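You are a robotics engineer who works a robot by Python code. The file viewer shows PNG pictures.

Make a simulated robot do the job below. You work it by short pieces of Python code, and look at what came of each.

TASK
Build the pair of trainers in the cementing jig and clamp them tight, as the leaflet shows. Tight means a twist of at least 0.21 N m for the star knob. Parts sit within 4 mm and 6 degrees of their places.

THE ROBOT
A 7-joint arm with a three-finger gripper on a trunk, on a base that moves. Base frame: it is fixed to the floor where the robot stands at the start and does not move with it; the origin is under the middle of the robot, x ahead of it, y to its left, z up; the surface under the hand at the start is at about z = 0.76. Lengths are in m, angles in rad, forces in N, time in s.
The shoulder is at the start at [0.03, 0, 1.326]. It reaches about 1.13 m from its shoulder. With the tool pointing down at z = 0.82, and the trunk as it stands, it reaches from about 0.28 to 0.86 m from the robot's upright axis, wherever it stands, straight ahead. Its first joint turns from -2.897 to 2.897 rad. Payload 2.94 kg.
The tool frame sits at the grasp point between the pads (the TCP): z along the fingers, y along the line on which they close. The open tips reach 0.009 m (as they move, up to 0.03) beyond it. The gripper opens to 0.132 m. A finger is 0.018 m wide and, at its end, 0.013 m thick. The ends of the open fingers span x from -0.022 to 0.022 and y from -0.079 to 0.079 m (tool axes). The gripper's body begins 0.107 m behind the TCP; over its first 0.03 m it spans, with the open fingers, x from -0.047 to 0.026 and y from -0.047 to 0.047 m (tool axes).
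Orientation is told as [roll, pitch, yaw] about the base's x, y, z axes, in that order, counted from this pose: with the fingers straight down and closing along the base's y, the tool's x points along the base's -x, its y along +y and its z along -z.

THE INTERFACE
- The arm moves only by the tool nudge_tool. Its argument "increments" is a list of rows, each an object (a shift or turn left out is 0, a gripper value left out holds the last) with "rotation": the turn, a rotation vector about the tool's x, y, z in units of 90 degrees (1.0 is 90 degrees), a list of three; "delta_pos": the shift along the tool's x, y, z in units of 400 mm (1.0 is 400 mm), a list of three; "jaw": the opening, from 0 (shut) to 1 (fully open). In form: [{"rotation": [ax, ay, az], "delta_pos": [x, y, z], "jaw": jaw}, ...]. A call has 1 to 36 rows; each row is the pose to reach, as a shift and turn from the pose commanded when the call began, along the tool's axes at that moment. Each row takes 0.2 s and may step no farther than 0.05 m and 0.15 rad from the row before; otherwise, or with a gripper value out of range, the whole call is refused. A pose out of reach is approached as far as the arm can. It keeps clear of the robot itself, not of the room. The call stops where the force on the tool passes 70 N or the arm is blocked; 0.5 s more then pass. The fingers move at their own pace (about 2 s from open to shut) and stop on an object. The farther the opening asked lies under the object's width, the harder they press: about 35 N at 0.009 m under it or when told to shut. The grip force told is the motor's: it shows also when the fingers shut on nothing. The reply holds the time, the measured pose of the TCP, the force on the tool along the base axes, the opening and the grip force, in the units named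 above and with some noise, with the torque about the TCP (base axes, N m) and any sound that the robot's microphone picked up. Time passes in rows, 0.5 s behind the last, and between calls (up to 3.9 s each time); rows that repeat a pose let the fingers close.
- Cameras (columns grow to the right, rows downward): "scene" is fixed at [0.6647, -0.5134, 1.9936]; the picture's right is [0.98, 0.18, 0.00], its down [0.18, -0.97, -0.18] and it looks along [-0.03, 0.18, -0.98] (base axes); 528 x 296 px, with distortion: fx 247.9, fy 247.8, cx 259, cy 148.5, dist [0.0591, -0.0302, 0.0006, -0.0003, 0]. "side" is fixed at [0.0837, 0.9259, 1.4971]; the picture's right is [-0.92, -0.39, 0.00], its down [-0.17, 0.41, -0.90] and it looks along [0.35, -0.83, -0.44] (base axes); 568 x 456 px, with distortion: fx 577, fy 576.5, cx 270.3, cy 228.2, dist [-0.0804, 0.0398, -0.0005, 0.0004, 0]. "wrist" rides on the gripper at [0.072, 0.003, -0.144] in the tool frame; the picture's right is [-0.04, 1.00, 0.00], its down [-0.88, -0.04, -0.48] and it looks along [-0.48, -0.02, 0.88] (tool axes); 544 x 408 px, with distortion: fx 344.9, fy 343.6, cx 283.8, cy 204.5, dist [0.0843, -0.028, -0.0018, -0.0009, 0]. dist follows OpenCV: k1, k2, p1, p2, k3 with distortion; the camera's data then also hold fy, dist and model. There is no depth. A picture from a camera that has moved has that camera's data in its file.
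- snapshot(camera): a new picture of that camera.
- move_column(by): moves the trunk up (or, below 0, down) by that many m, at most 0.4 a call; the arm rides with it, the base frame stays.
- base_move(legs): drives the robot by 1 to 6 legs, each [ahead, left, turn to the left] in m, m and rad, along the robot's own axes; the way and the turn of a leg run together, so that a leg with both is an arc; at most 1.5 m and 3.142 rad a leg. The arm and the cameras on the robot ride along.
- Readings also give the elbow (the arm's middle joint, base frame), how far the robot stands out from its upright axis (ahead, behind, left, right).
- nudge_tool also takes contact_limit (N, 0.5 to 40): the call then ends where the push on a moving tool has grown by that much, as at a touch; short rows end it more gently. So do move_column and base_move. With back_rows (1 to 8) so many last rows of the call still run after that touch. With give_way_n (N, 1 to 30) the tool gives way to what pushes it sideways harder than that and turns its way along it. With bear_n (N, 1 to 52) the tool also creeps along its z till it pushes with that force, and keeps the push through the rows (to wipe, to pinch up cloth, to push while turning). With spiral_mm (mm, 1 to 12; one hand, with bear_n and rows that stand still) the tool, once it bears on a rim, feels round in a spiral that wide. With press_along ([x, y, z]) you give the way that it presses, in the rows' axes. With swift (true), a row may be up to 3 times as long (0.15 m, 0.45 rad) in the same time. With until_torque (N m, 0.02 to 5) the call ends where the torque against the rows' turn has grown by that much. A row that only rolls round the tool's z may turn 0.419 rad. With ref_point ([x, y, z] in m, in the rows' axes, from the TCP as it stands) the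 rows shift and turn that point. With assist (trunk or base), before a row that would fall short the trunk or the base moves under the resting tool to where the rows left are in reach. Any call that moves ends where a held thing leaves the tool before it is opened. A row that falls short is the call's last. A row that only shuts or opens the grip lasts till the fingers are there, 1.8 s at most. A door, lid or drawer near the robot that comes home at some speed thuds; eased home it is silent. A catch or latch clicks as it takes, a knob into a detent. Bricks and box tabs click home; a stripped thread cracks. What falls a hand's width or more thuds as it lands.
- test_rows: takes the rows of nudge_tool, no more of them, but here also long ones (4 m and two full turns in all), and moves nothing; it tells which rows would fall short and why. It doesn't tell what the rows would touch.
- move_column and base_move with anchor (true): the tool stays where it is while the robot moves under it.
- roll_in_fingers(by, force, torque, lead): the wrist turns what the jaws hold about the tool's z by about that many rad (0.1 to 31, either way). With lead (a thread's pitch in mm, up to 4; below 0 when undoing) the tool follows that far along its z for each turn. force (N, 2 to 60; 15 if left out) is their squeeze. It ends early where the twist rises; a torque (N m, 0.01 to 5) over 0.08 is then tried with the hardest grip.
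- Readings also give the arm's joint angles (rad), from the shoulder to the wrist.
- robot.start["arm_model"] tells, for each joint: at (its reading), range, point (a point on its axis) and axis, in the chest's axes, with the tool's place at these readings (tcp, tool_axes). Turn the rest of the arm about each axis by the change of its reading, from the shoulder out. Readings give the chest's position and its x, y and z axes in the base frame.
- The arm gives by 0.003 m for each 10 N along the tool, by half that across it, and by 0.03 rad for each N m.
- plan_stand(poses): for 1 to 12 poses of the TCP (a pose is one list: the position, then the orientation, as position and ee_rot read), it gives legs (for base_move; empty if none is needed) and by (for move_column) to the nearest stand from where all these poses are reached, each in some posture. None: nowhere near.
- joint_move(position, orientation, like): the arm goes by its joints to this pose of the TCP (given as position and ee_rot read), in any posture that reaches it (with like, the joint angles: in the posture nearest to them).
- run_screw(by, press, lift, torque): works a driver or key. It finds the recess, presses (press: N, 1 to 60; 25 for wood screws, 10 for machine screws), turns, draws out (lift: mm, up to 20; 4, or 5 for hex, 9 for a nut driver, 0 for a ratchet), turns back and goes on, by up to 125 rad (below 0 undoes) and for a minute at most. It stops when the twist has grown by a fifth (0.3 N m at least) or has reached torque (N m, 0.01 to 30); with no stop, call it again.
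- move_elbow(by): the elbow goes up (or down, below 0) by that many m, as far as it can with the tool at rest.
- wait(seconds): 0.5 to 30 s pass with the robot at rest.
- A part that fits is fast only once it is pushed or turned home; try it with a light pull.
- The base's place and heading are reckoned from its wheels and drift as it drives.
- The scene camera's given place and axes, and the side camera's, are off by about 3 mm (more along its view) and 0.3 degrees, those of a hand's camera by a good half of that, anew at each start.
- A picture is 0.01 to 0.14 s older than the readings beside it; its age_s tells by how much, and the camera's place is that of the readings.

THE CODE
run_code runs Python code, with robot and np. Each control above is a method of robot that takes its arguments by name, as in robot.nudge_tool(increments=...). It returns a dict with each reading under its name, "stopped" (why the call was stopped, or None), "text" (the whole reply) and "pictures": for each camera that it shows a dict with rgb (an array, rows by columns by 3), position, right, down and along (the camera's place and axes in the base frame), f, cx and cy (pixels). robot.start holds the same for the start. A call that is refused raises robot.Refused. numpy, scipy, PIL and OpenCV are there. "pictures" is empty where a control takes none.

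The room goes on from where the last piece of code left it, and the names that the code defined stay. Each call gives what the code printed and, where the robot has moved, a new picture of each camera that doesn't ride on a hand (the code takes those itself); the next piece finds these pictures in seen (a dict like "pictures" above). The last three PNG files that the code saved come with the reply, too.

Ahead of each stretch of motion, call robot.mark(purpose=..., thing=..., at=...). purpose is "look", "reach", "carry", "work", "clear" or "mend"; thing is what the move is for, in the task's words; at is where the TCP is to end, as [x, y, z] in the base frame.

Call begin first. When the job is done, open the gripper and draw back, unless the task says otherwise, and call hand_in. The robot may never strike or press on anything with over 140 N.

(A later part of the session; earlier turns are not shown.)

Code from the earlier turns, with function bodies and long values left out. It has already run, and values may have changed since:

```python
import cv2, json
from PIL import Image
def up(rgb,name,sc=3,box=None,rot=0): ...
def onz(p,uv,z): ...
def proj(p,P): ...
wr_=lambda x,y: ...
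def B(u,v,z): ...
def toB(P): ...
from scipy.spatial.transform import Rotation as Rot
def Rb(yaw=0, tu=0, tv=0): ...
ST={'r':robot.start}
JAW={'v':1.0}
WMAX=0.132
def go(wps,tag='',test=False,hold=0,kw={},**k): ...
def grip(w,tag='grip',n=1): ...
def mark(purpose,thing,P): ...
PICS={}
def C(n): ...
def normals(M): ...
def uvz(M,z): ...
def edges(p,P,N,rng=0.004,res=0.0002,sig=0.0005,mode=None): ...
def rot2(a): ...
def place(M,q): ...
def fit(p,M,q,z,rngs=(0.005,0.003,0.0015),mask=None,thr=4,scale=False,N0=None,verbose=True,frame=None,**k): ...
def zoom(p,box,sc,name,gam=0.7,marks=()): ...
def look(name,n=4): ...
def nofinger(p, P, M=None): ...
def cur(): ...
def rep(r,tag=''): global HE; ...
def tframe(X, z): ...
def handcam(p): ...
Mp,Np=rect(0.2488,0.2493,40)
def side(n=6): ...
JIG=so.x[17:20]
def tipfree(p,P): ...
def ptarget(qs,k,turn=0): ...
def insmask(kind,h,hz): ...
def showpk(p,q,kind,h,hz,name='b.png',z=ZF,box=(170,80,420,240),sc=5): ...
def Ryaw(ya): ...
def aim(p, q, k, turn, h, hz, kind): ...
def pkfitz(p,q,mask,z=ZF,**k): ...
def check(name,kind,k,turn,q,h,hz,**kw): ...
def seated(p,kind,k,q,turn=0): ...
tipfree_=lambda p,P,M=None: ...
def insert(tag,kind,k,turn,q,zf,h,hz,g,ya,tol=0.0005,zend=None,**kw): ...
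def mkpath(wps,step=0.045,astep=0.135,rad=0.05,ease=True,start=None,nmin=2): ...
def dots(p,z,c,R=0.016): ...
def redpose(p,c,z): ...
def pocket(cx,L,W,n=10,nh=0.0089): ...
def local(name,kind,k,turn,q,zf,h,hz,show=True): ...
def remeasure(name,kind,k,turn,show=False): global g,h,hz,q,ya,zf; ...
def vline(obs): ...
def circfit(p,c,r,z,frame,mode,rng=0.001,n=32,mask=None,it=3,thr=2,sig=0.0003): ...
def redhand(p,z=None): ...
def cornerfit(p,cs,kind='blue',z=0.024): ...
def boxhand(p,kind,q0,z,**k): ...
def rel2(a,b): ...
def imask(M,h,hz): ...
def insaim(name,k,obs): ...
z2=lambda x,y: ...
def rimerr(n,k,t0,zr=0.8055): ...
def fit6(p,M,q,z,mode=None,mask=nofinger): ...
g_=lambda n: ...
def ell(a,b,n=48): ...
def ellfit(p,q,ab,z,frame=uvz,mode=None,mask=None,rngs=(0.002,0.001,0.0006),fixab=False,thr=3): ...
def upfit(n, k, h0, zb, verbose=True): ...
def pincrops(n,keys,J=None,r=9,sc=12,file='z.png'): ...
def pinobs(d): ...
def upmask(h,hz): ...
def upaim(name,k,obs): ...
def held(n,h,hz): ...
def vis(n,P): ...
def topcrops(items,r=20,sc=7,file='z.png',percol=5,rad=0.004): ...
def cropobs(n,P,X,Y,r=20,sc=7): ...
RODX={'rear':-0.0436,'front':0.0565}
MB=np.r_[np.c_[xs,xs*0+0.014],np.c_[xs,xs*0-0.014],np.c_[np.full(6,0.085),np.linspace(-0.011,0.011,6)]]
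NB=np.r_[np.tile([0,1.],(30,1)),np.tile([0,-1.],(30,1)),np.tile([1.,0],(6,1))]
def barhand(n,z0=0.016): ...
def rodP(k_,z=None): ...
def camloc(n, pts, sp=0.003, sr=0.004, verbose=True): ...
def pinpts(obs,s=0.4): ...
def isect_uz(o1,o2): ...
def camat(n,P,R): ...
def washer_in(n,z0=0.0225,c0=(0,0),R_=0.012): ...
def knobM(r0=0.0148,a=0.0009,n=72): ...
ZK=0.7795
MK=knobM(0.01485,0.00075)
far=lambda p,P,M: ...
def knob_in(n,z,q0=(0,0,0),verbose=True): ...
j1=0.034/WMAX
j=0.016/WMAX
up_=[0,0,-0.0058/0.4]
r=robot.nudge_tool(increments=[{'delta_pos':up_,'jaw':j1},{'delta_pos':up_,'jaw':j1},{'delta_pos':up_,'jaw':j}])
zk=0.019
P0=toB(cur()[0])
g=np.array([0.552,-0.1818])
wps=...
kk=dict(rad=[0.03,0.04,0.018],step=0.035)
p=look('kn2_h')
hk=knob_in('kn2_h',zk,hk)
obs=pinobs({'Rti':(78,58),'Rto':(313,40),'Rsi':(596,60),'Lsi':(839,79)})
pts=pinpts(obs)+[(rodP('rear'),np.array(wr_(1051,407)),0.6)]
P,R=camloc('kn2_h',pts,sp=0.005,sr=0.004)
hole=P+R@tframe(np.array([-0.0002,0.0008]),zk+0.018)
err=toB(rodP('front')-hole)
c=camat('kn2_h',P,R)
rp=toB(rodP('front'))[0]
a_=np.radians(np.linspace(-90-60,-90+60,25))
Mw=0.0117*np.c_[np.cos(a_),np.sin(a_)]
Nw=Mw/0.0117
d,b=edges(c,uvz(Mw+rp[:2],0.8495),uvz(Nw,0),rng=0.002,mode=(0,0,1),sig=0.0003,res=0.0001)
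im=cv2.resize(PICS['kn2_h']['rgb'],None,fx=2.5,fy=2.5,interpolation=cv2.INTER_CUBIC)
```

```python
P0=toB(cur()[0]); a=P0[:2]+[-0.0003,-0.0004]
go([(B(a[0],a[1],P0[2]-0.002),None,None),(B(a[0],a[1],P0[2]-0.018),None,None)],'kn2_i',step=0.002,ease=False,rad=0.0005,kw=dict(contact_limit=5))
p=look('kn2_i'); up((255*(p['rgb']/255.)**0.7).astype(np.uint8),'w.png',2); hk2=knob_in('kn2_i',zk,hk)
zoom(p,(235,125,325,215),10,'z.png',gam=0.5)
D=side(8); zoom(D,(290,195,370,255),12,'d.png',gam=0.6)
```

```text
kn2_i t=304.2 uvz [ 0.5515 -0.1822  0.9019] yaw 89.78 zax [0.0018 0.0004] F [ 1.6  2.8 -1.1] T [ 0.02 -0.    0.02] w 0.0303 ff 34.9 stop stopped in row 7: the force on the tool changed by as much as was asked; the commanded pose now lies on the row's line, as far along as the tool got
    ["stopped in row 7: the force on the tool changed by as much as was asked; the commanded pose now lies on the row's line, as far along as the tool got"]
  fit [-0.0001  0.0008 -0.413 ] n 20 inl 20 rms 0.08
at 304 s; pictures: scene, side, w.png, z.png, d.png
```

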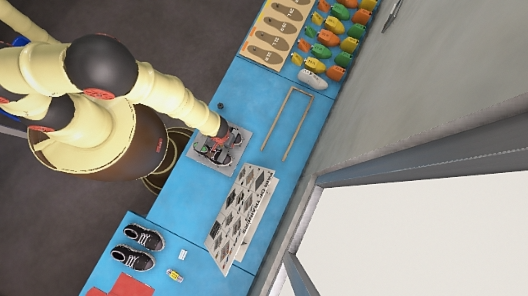

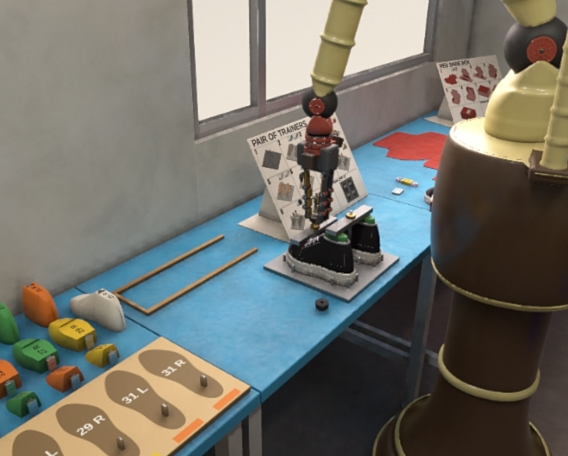

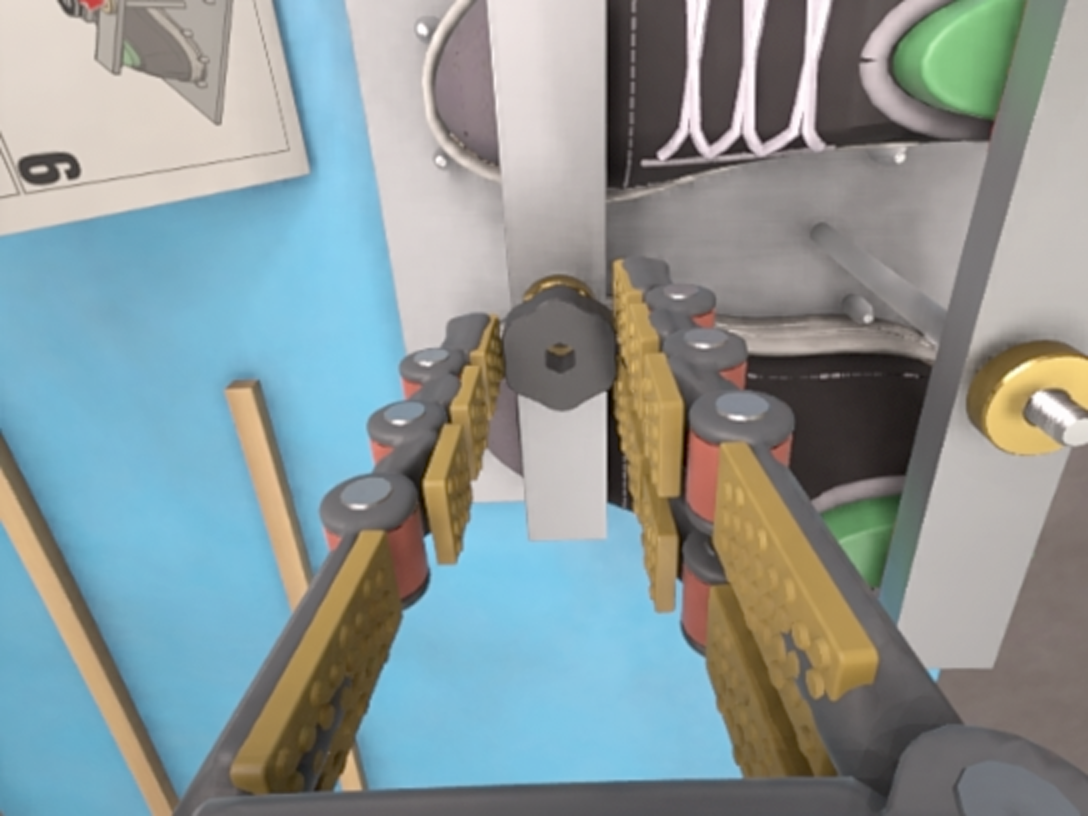

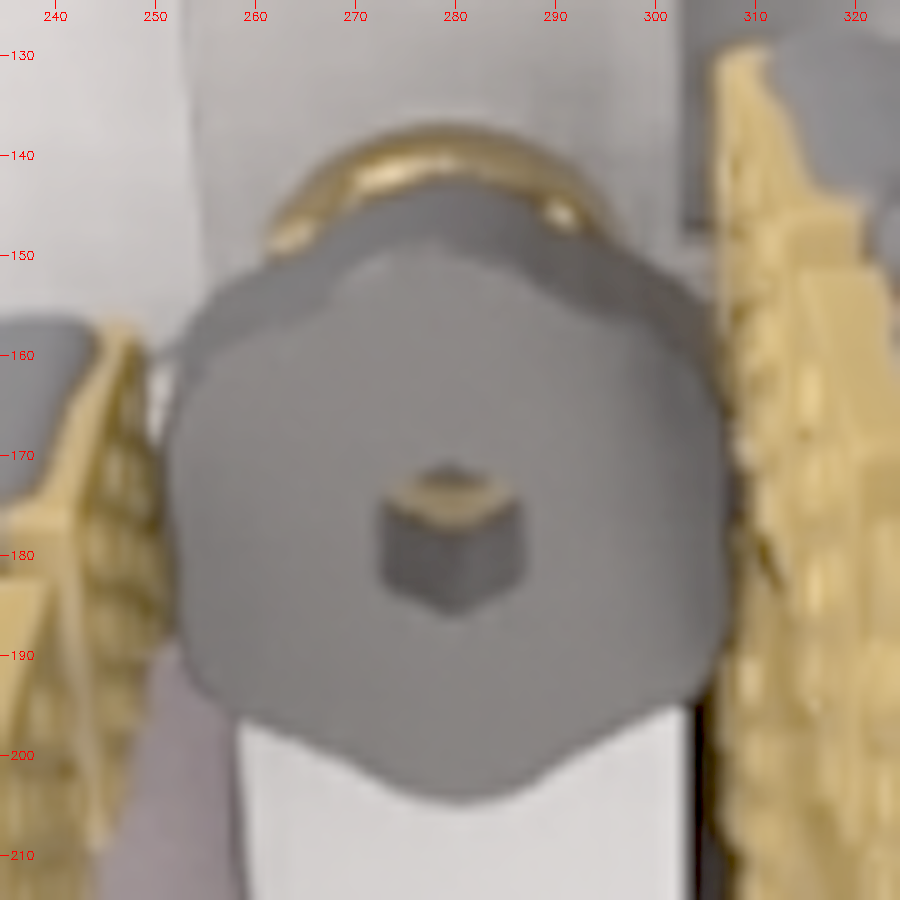

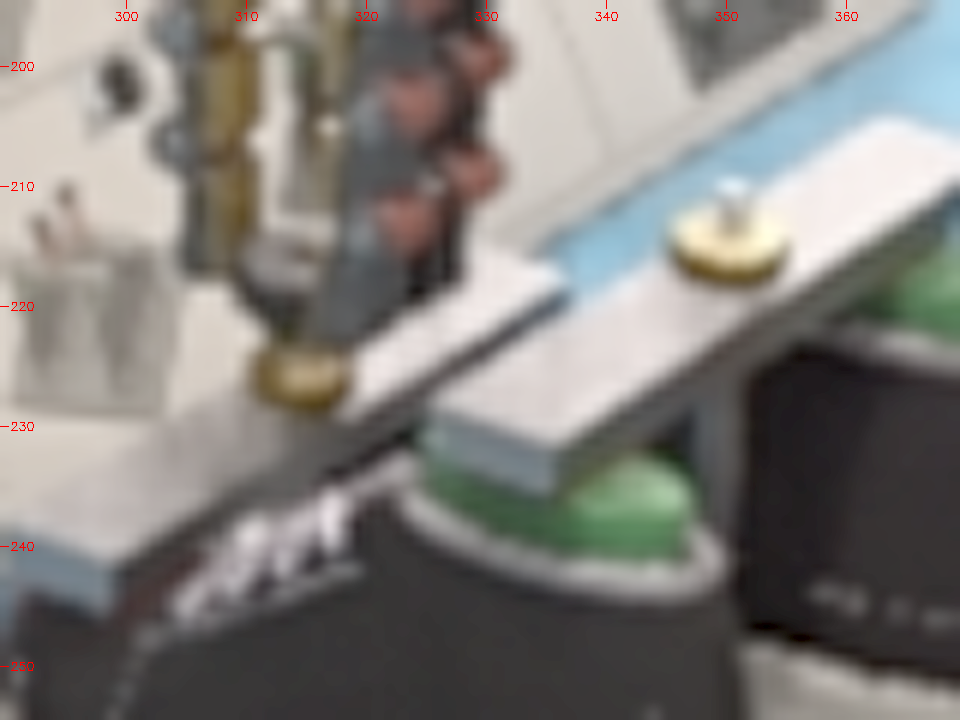

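```python
P0=toB(cur()[0]); mark('work','star knob',B(P0[0],P0[1],P0[2]-0.008))
def turnrows(total,d): 
    n=int(np.ceil(abs(total)/d)); return [{'rotation':[0,0,float(total*(i+1)/n/(np.pi/2))],'jaw':JAW['v']} for i in range(n)]
kw=dict(bear_n=5,until_torque=0.15,ref_point=[0.0001,0.0006,0.03])
try:
    r=robot.nudge_tool(increments=turnrows(3.7,0.29),**kw)
except robot.Refused as e:
    print('refused',e); r=robot.nudge_tool(increments=turnrows(3.7,0.145),**kw)
rep(r,'kn2_t1'); print(r['text'])
p=look('kn2_t1'); up((255*(p['rgb']/255.)**0.7).astype(np.uint8),'w.png',2); hk2=knob_in('kn2_t1',zk,hk)
```

```text
kn2_t1 t=307.3 uvz [ 0.5502 -0.1816  0.9002] yaw -122.11 zax [-0.0006  0.0027] F [2.4 2.8 3.2] T [0.01 0.01 0.04] w 0.0303 ff 34.8 stop None
t: 307.3
position: [0.4837, -0.3168, 0.8998]
ee_rot: [0.001, 0.003, -2.393]
contact_force: [3.0, 2.1, 3.2]
wrist_torque: [0.01, 0.01, 0.04]
grip_width: 0.0303
finger_force: 34.8
joint angles: [-0.143, 0.354, 0.876, 1.667, 0.007, 0.239, 2.534]
elbow: [0.339, -0.3405, 1.5609]
joints allow a turn about the tool's z of: [0.349, -5.411]
trunk travel left (down, up): [-0.38, 0.16]
robot x, y, heading: [0.0107, -0.3826, 0.008]
stands out: [0.554, 0.288, 0.27, 0.27]
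chest position: [0.0174, -0.3829, 1.3158]
chest axes: [[1.0, 0.0055, -0.0046], [-0.0055, 1.0, -0.0018], [0.0046, 0.0018, 1.0]]
  fit [-0.0012  0.0025 -0.7989] n 16 inl 16 rms 0.22
at 307 s; pictures: scene, side, w.png
```

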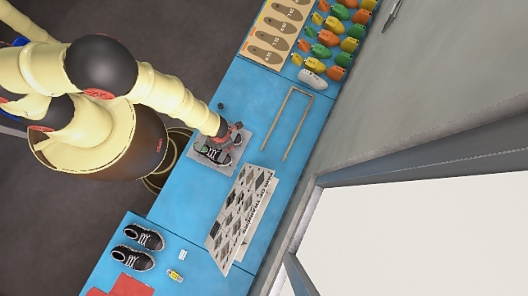

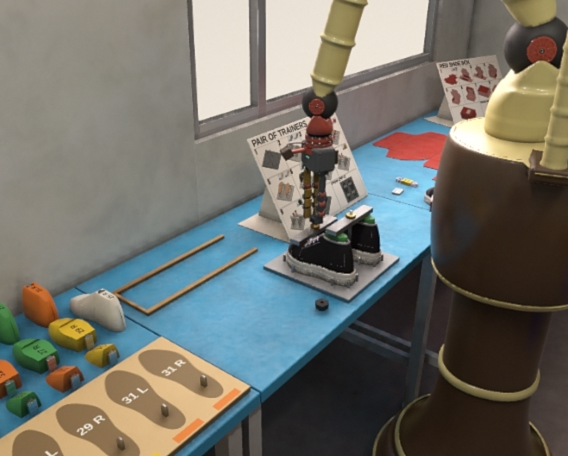

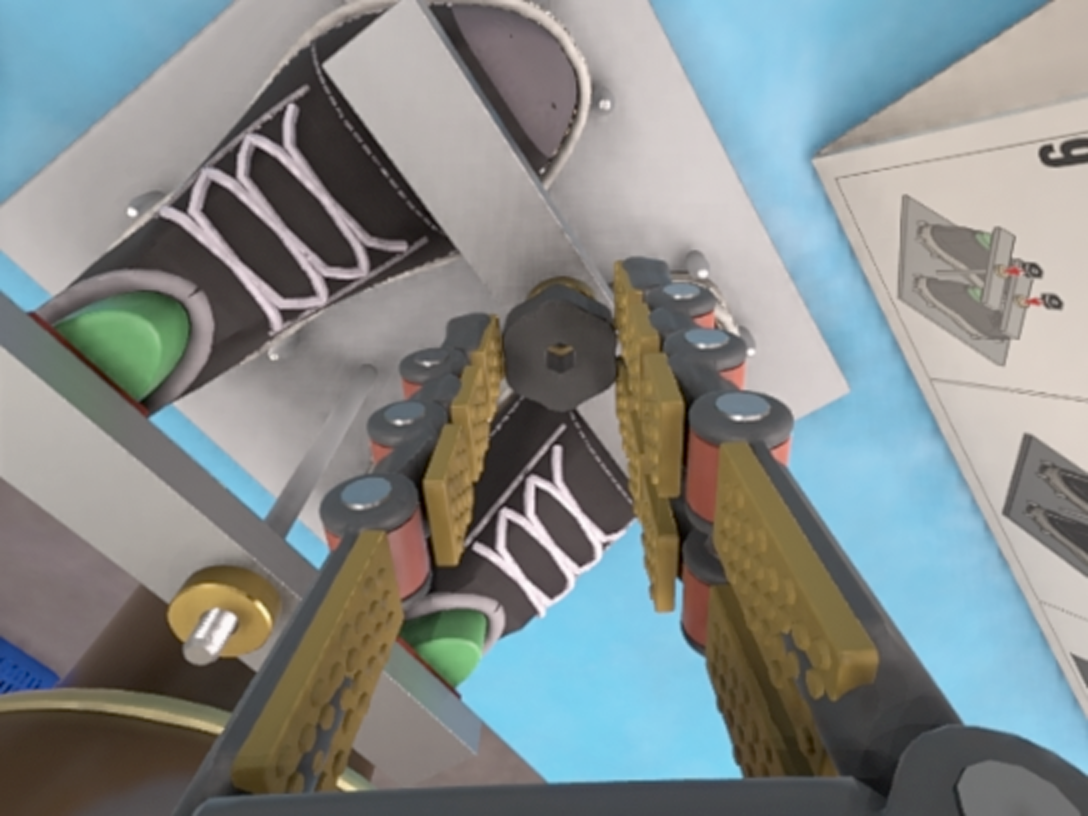

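```python
r=robot.roll_in_fingers(by=31,force=20,torque=0.30,lead=1.25); rep(r,'kn2_r1'); JAW['v']=r['grip_width']/WMAX; print(r['text'])
p=look('kn2_r1'); up((255*(p['rgb']/255.)**0.7).astype(np.uint8),'w.png',2)
D=side(8); zoom(D,(290,195,370,255),12,'d.png',gam=0.6)
```

```text
kn2_r1 t=365.7 uvz [ 0.5516 -0.1834  0.8985] yaw -122.45 zax [-0.0105  0.0078] F [-1.   0.3 -0.4] T [-0.02  0.03  0.02] w 0.0455 ff 0.1 stop None
    ['mean force: [0.07, 0.29, -0.51]', 'fingers rolled: 15.708', 'strokes: 6']
t: 365.7
position: [0.4847, -0.317, 0.8979]
ee_rot: [-0.014, 0.0, -2.4]
contact_force: [-0.9, 0.5, -0.4]
mean force: [0.07, 0.29, -0.51]
wrist_torque: [-0.01, 0.03, 0.02]
grip_width: 0.0455
finger_force: 0.1
joint angles: [-0.134, 0.356, 0.883, 1.653, 0.049, 0.253, 2.492]
elbow: [0.339, -0.3444, 1.5599]
trunk travel left (down, up): [-0.38, 0.16]
robot x, y, heading: [0.0106, -0.3826, 0.008]
stands out: [0.556, 0.288, 0.27, 0.27]
chest position: [0.0171, -0.3834, 1.3158]
chest axes: [[1.0, 0.0056, -0.0045], [-0.0056, 1.0, -0.0014], [0.0044, 0.0014, 1.0]]
fingers rolled: 15.708
strokes: 6
at 366 s; pictures: scene, side, w.png, d.png
```

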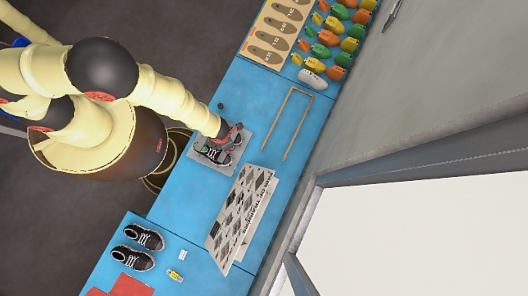

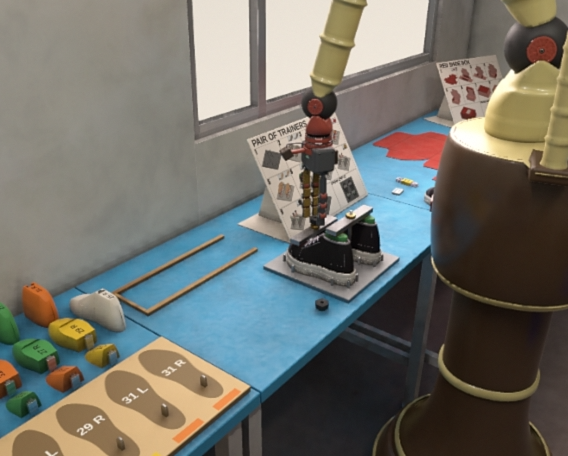

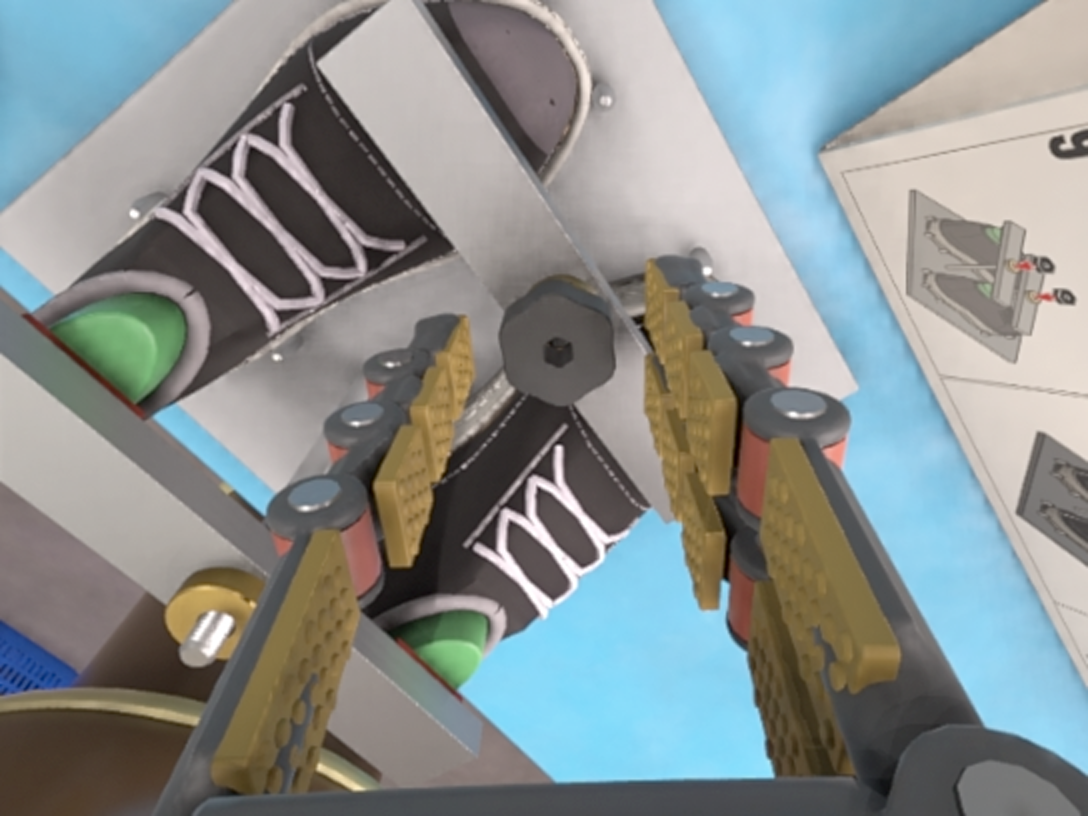

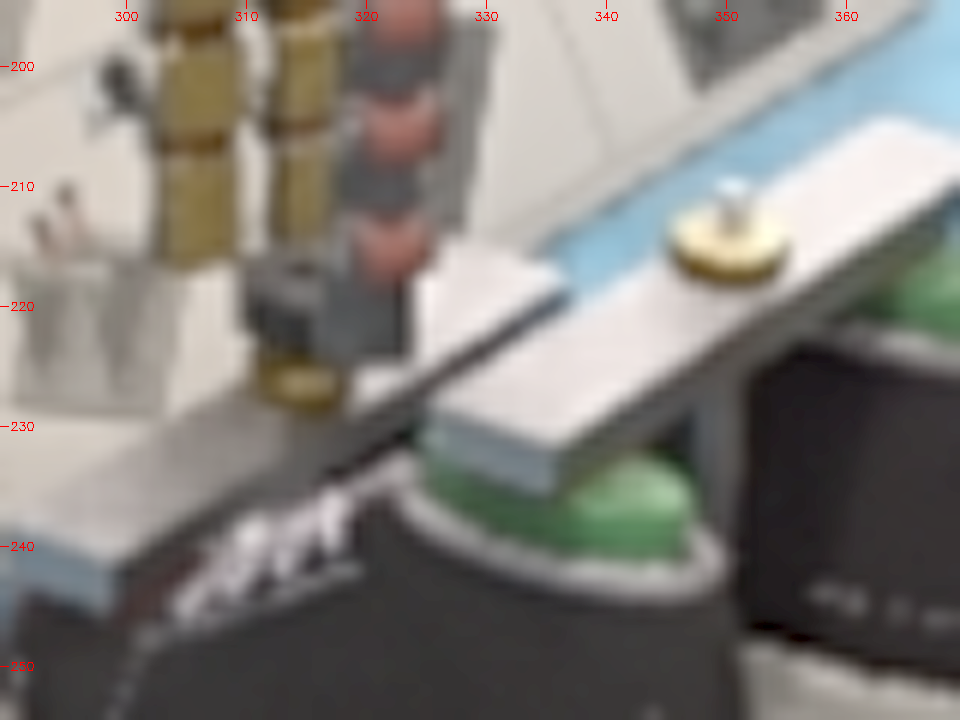

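```python
def knob_open(n,z0,q0=(0,0.0003,0)):
    p=handcam(PICS[n]); best=None
    m=lambda p,P,M_:np.ones(len(P),bool)
    for a0 in range(0,60,10):
        q=np.r_[q0[:2],a0]
        for it in range(3):
            X=place(MK,q); N=normals(MK)@rot2(q[2]).T; P=tframe(X,z0); d,b=edges(p,P,tframe(X+N,z0)-P,rng=0.002 if it==0 else 0.001,sig=0.0003,res=0.0001); ok=(b>2)&((X[:,0]-q[0])>-0.004)
            rr=X-q[:2]; A=np.c_[N,(-rr[:,1]*N[:,0]+rr[:,0]*N[:,1])*np.pi/180,np.ones(len(N))]; w=ok*1.0
            for j in range(5):
                x=np.linalg.lstsq(A*w[:,None],d*w,rcond=None)[0]; e=d-A@x; w=ok/(1+(e/0.0002)**2)**0.75
            q=q+x[:3]
        sc=np.mean(np.minimum(abs(e[ok]),0.0004))
        if best is None or sc<best[0]: best=(sc,q,x[3])
    print('  knob',best[1],'dr mm %.2f'%(best[2]*1000),'err %.2f'%(best[0]*1000)); return best[1]
knob_open('kn2_d',0.0194); q=knob_open('kn2_r1',0.020)
Image.fromarray(np.hstack([zoom(PICS[n],(240,130,320,215),8,None,gam=0.5) for n in('kn2_t1','kn2_r1')])).save('z.png')
```

```text
knob [-0.0022 -0.0007  0.3215] dr mm 0.55 err 0.06
  knob [-0.0017  0.0003 63.1556] dr mm 0.34 err 0.06
at 366 s; pictures: z.png
```

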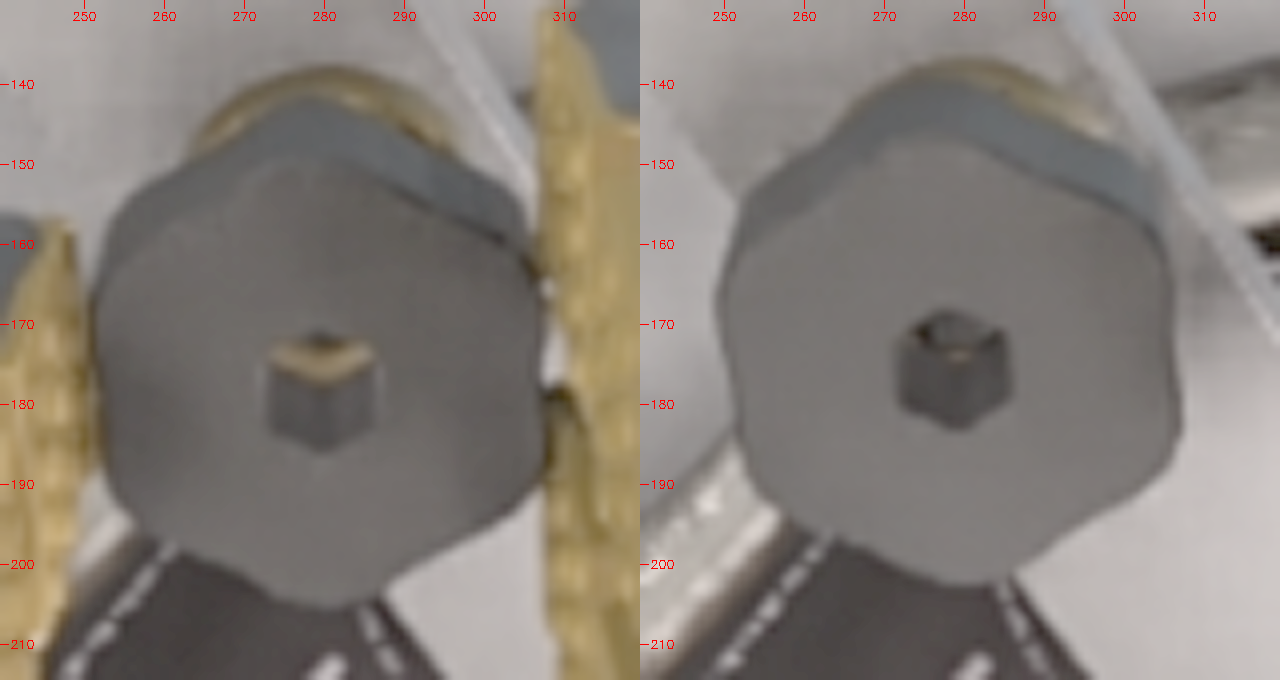

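```python
r=robot.roll_in_fingers(by=31,force=20,torque=0.30,lead=1.5); rep(r,'kn2_r2'); JAW['v']=r['grip_width']/WMAX; print(r['text'])
p=look('kn2_r2'); up((255*(p['rgb']/255.)**0.7).astype(np.uint8),'w.png',2); q=knob_open('kn2_r2',0.021,(-0.001,0.0003))
D=side(8); zoom(D,(290,195,370,255),12,'d.png',gam=0.6)
```

```text
kn2_r2 t=409.8 uvz [ 0.5506 -0.1821  0.8973] yaw 48.10 zax [-0.0218  0.0107] F [-0.3 -0.4 -0.3] T [0.02 0.01 0.  ] w 0.0469 ff 0.1 stop the twist at the wrist rose to the torque asked for
    ['mean force: [-0.35, 0.4, -0.28]', 'fingers rolled: 6.912', 'strokes: 5', 'stopped: the twist at the wrist rose to the torque asked for']
t: 409.8
position: [0.4851, -0.3175, 0.8987]
ee_rot: [0.024, 0.006, 0.579]
contact_force: [-0.4, -0.3, -0.3]
mean force: [-0.35, 0.4, -0.28]
wrist_torque: [0.02, 0.0, 0.0]
grip_width: 0.0469
finger_force: 0.1
joint angles: [-0.129, 0.337, 0.925, 1.613, 0.073, 0.279, -0.515]
elbow: [0.3382, -0.3437, 1.5561]
trunk travel left (down, up): [-0.38, 0.16]
robot x, y, heading: [0.0106, -0.3826, 0.008]
stands out: [0.531, 0.288, 0.27, 0.27]
chest position: [0.017, -0.3834, 1.3158]
chest axes: [[1.0, 0.0056, -0.0044], [-0.0056, 1.0, -0.0014], [0.0044, 0.0014, 1.0]]
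fingers rolled: 6.912
strokes: 5
stopped: the twist at the wrist rose to the torque asked for
  knob [-0.0008  0.0011 66.1954] dr mm 0.40 err 0.06
at 410 s; pictures: scene, side, w.png, d.png
```

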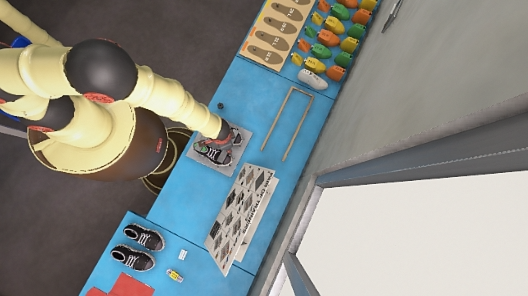

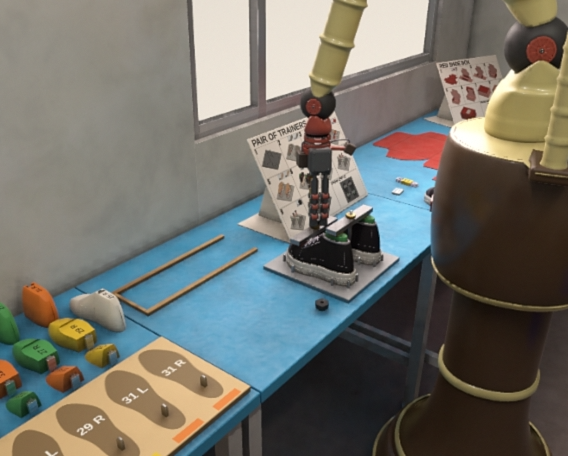

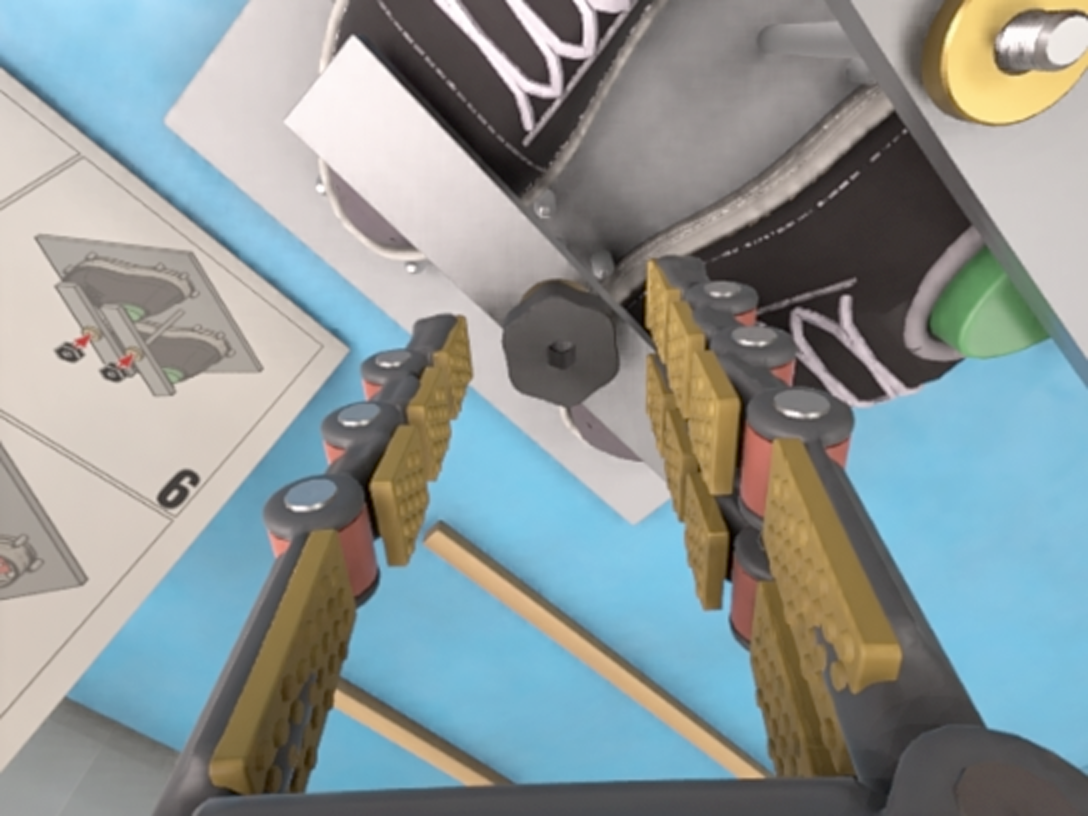

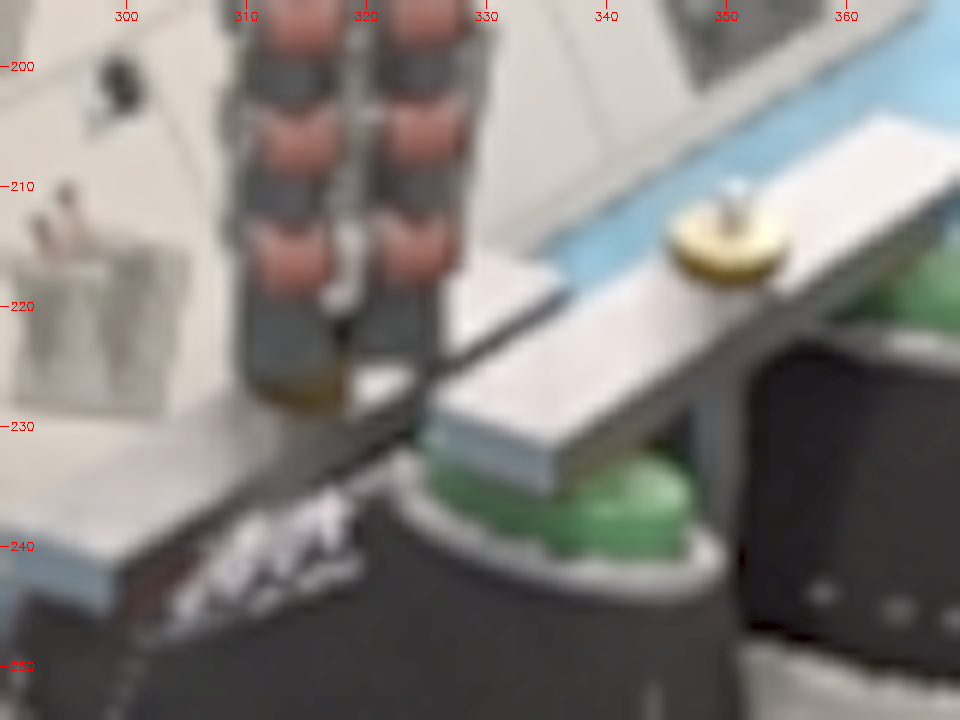

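```python
def barcheck(n,k_,zt,pins,extra=()):
    P,R=camloc(n,pinpts(pins)+list(extra),sp=0.005,sr=0.004); c=camat(n,P,R); rp=toB(rodP(k_))[0]
    return c,rp
pins={'Rto':(320,187),'Rti':(412,268),'Rfi':(544,211),'Lfi':(602,274)}
c,rp=barcheck('kn2_r2','front',0.849,pins,[(rodP('rear'),np.array(wr_(1072,39)),0.8)])
MB2=np.r_[MB,MB[-6:]*[-1,1]]; NB2=np.r_[NB,NB[-6:]*[-1,1]]
q=fit(c,MB2,np.r_[rp[:2],JIG[2]+90],0.849,N0=NB2,mask=lambda p,P,M:nofinger(p,P)&(abs(M[:,0])>0.025),rngs=(0.003,0.0015,0.001)); print('bar rel jig',rel2(JIG,q),RODX)
uvk=proj(handcam(PICS['kn2_r2']),tframe(np.array([-0.0008,0.0011]),0.021))
for z in (0.872,0.874,0.876,0.878): print(z,(toB(onz(c,uvk,z))[:2]-rp[:2])*1000)
im=cv2.resize((255*(PICS['kn2_r2']['rgb']/255.)**0.7).astype(np.uint8),None,fx=2.5,fy=2.5,interpolation=cv2.INTER_CUBIC)
for X,z in [(place(Mp,JIG),0.772),(place(MB2,q),0.849),(ell(0.0117,0.0117)+rp[:2],0.849)]:
    for a in proj(c,uvz(X,z)): cv2.circle(im,(int((a[0]+0.5)*2.5),int((a[1]+0.5)*2.5)),1,(255,0,255),-1)
Image.fromarray(im).save('z.png')
Image.fromarray(np.hstack([zoom(PICS[n],(245,130,320,210),8,None,gam=0.5) for n in('kn2_r1','kn2_r2')])).save('a.png')
```

```text
shift mm [ 0.06  3.43 -1.07] rot [0.0005 0.0021 0.0047] res [ 0.1  0.4 -1.3  0.4 -0.6 -0.9  2.5 -0.1 -0.4  0.1] sd mm [0.23 0.35 0.5 ]
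  fit [ 0.5494 -0.1778 89.2536] n 30 inl 30 rms 0.15
bar rel jig [ 0.057   0.0008 89.71  ] {'rear': -0.0436, 'front': 0.0565}
0.872 [0.8963 1.3351]
0.874 [0.324  0.6977]
0.876 [-0.2482  0.0604]
0.878 [-0.8205 -0.577 ]
at 410 s; pictures: z.png, a.png
```

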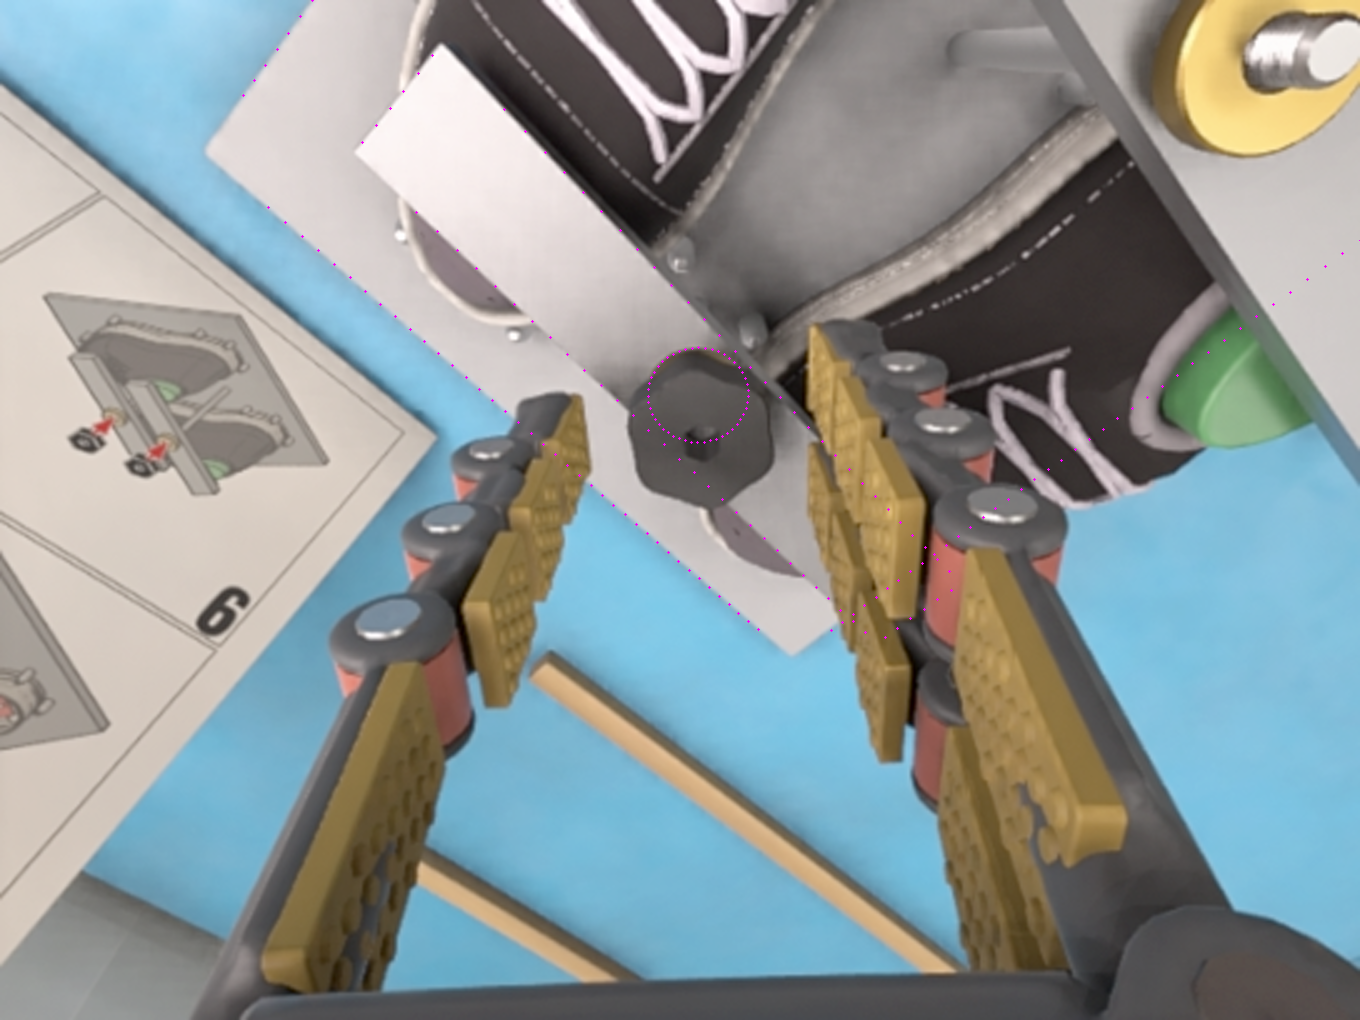

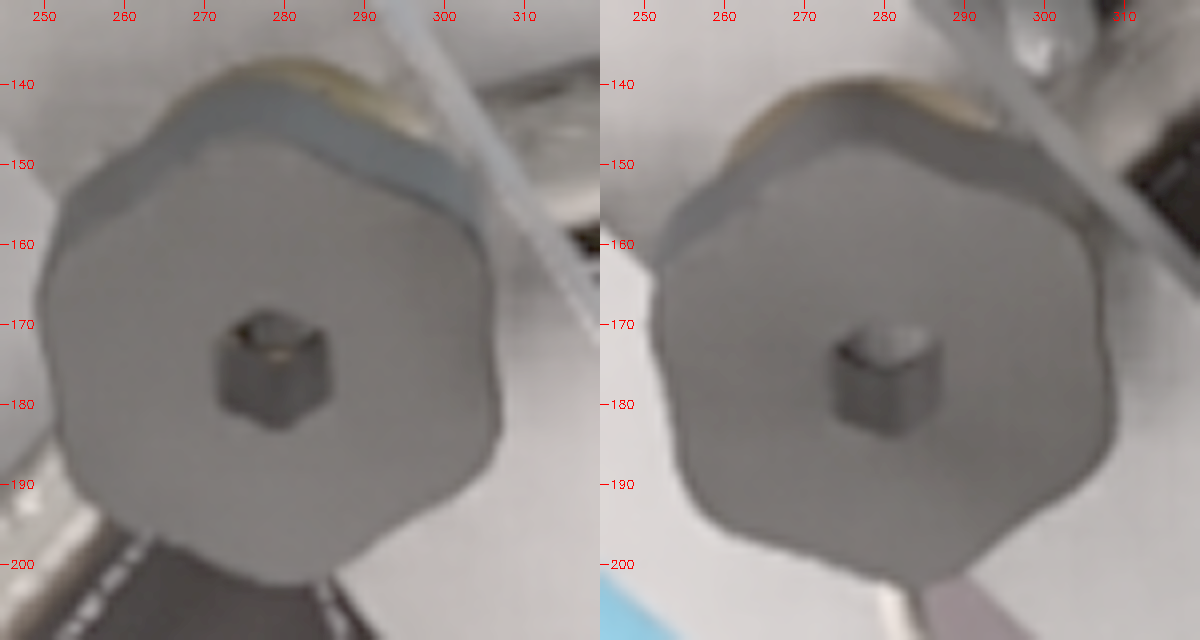

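```python
qk=np.array([0.4068,-0.0025,66.0]); P0=toB(cur()[0])
wps=[(B(P0[0],P0[1],0.955),None,0.044),(B(qk[0]+0.005,qk[1]-0.002,0.955),Rb(qk[2]),0.040),(B(qk[0],qk[1],0.824),Rb(qk[2]),0.040)]
kk=dict(rad=[0.03,0.04],step=0.035)
go(wps,test=True,**kk)
mark('reach','star knob',B(qk[0],qk[1],0.795))
go(wps,'kn1_p',**kk)
p=look('kn1_p'); up((255*(p['rgb']/255.)**0.7).astype(np.uint8),'w.png',2)
D=side(8); zoom(D,(290,195,370,255),12,'d.png',gam=0.6)
```

```text
16 every row is in reach
kn1_p t=413.2 uvz [ 0.407  -0.0025  0.8218] yaw 66.29 zax [0.0033 0.0029] F [-0.4 -0.2 -0.3] T [0. 0. 0.] w 0.0399 ff 0.1 stop None
at 413 s; pictures: scene, side, w.png, d.png
```

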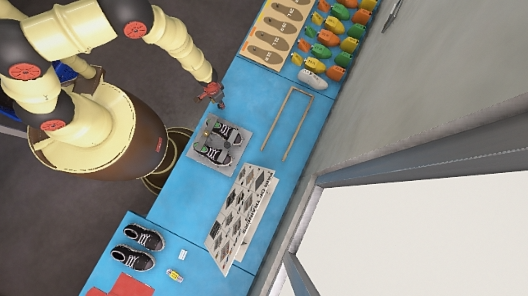

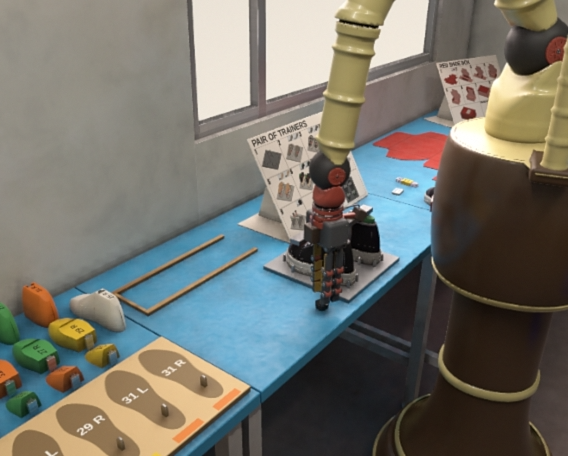

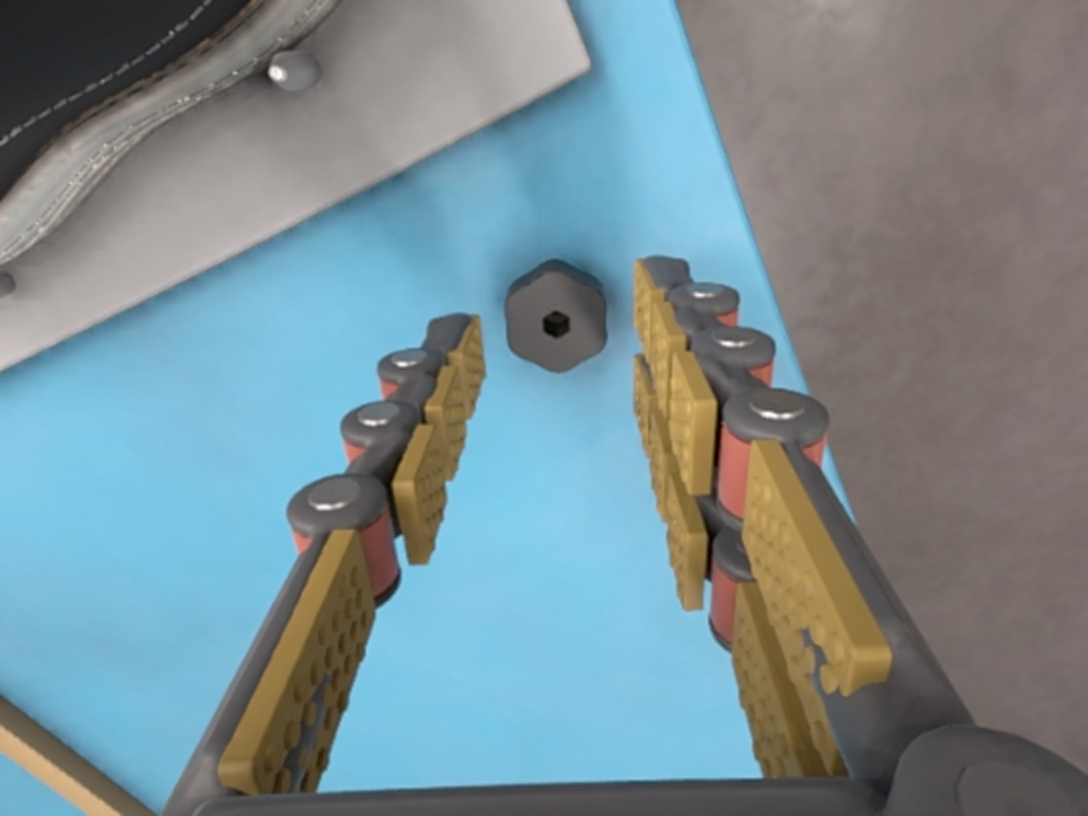

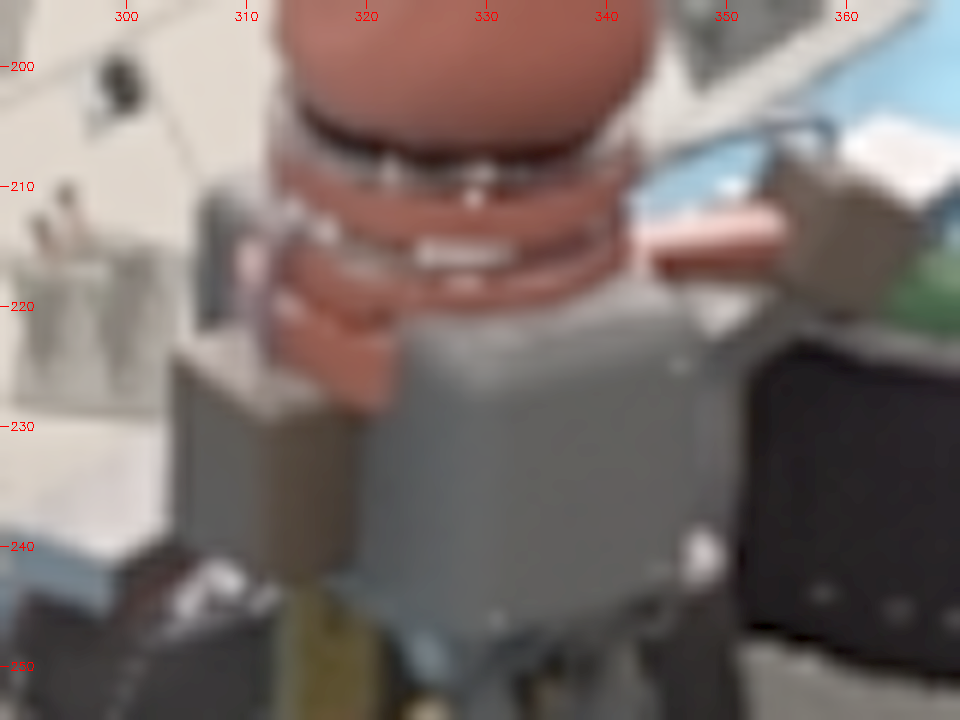

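```python
c=C('kn1_p'); c0=toB(onz(c,wr_(556,323),ZK))[:2]; print(c0)
q=fit(c,MK,np.r_[c0,66],ZK,scale=True,rngs=(0.0015,0.0007),sig=0.0003,res=0.0001,mode=(-0.3,1,1),mask=far)
go([(B(q[0],q[1],0.7955),Rb(q[2]),0.038)],'kn1_d',step=0.015,hold=1)
look('kn1_d'); zk=toB(cur()[0])[2]-ZK; hk=knob_open('kn1_d',zk,(0,0))
if abs(hk[0])<0.0025 and abs(hk[1])<0.003 and abs(toB(ST['r']['contact_force'])[2])<3:
    grip(0.016,'kn1_g'); p=look('kn1_g'); zk=(zk+toB(cur()[0])[2]-ZK)/2; hk=knob_in('kn1_g',zk,np.r_[hk[0],0.0008,0]); print(zk)
    zoom(p,(225,130,335,230),9,'z.png',gam=0.5,marks=proj(handcam(p),tframe(place(MK,hk),zk)))
```

```text
[ 0.4072 -0.0032]
  fit [ 0.4073 -0.0033 66.0801  0.0002] n 41 inl 41 rms 0.06
kn1_d t=414.5 uvz [ 0.4064 -0.0042  0.7973] yaw 65.67 zax [-0.0058  0.0035] F [-0.1 -0.3 -0.4] T [-0.03  0.02  0.02] w 0.0374 ff 0.0 stop None
  knob [0.0013 0.0006 0.6095] dr mm 0.16 err 0.08
kn1_g t=415.7 uvz [ 0.4065 -0.0039  0.7981] yaw 65.76 zax [-0.0056  0.0027] F [-0.5 -0.1  0.4] T [-0.01  0.02 -0.01] w 0.0312 ff 34.7 stop None
    ['mean force: [-0.12, 0.0, -0.04]']
  fit [0.0018 0.0007 0.8019] n 21 inl 21 rms 0.07
0.018210748597837445
at 416 s; pictures: scene, side, z.png
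```

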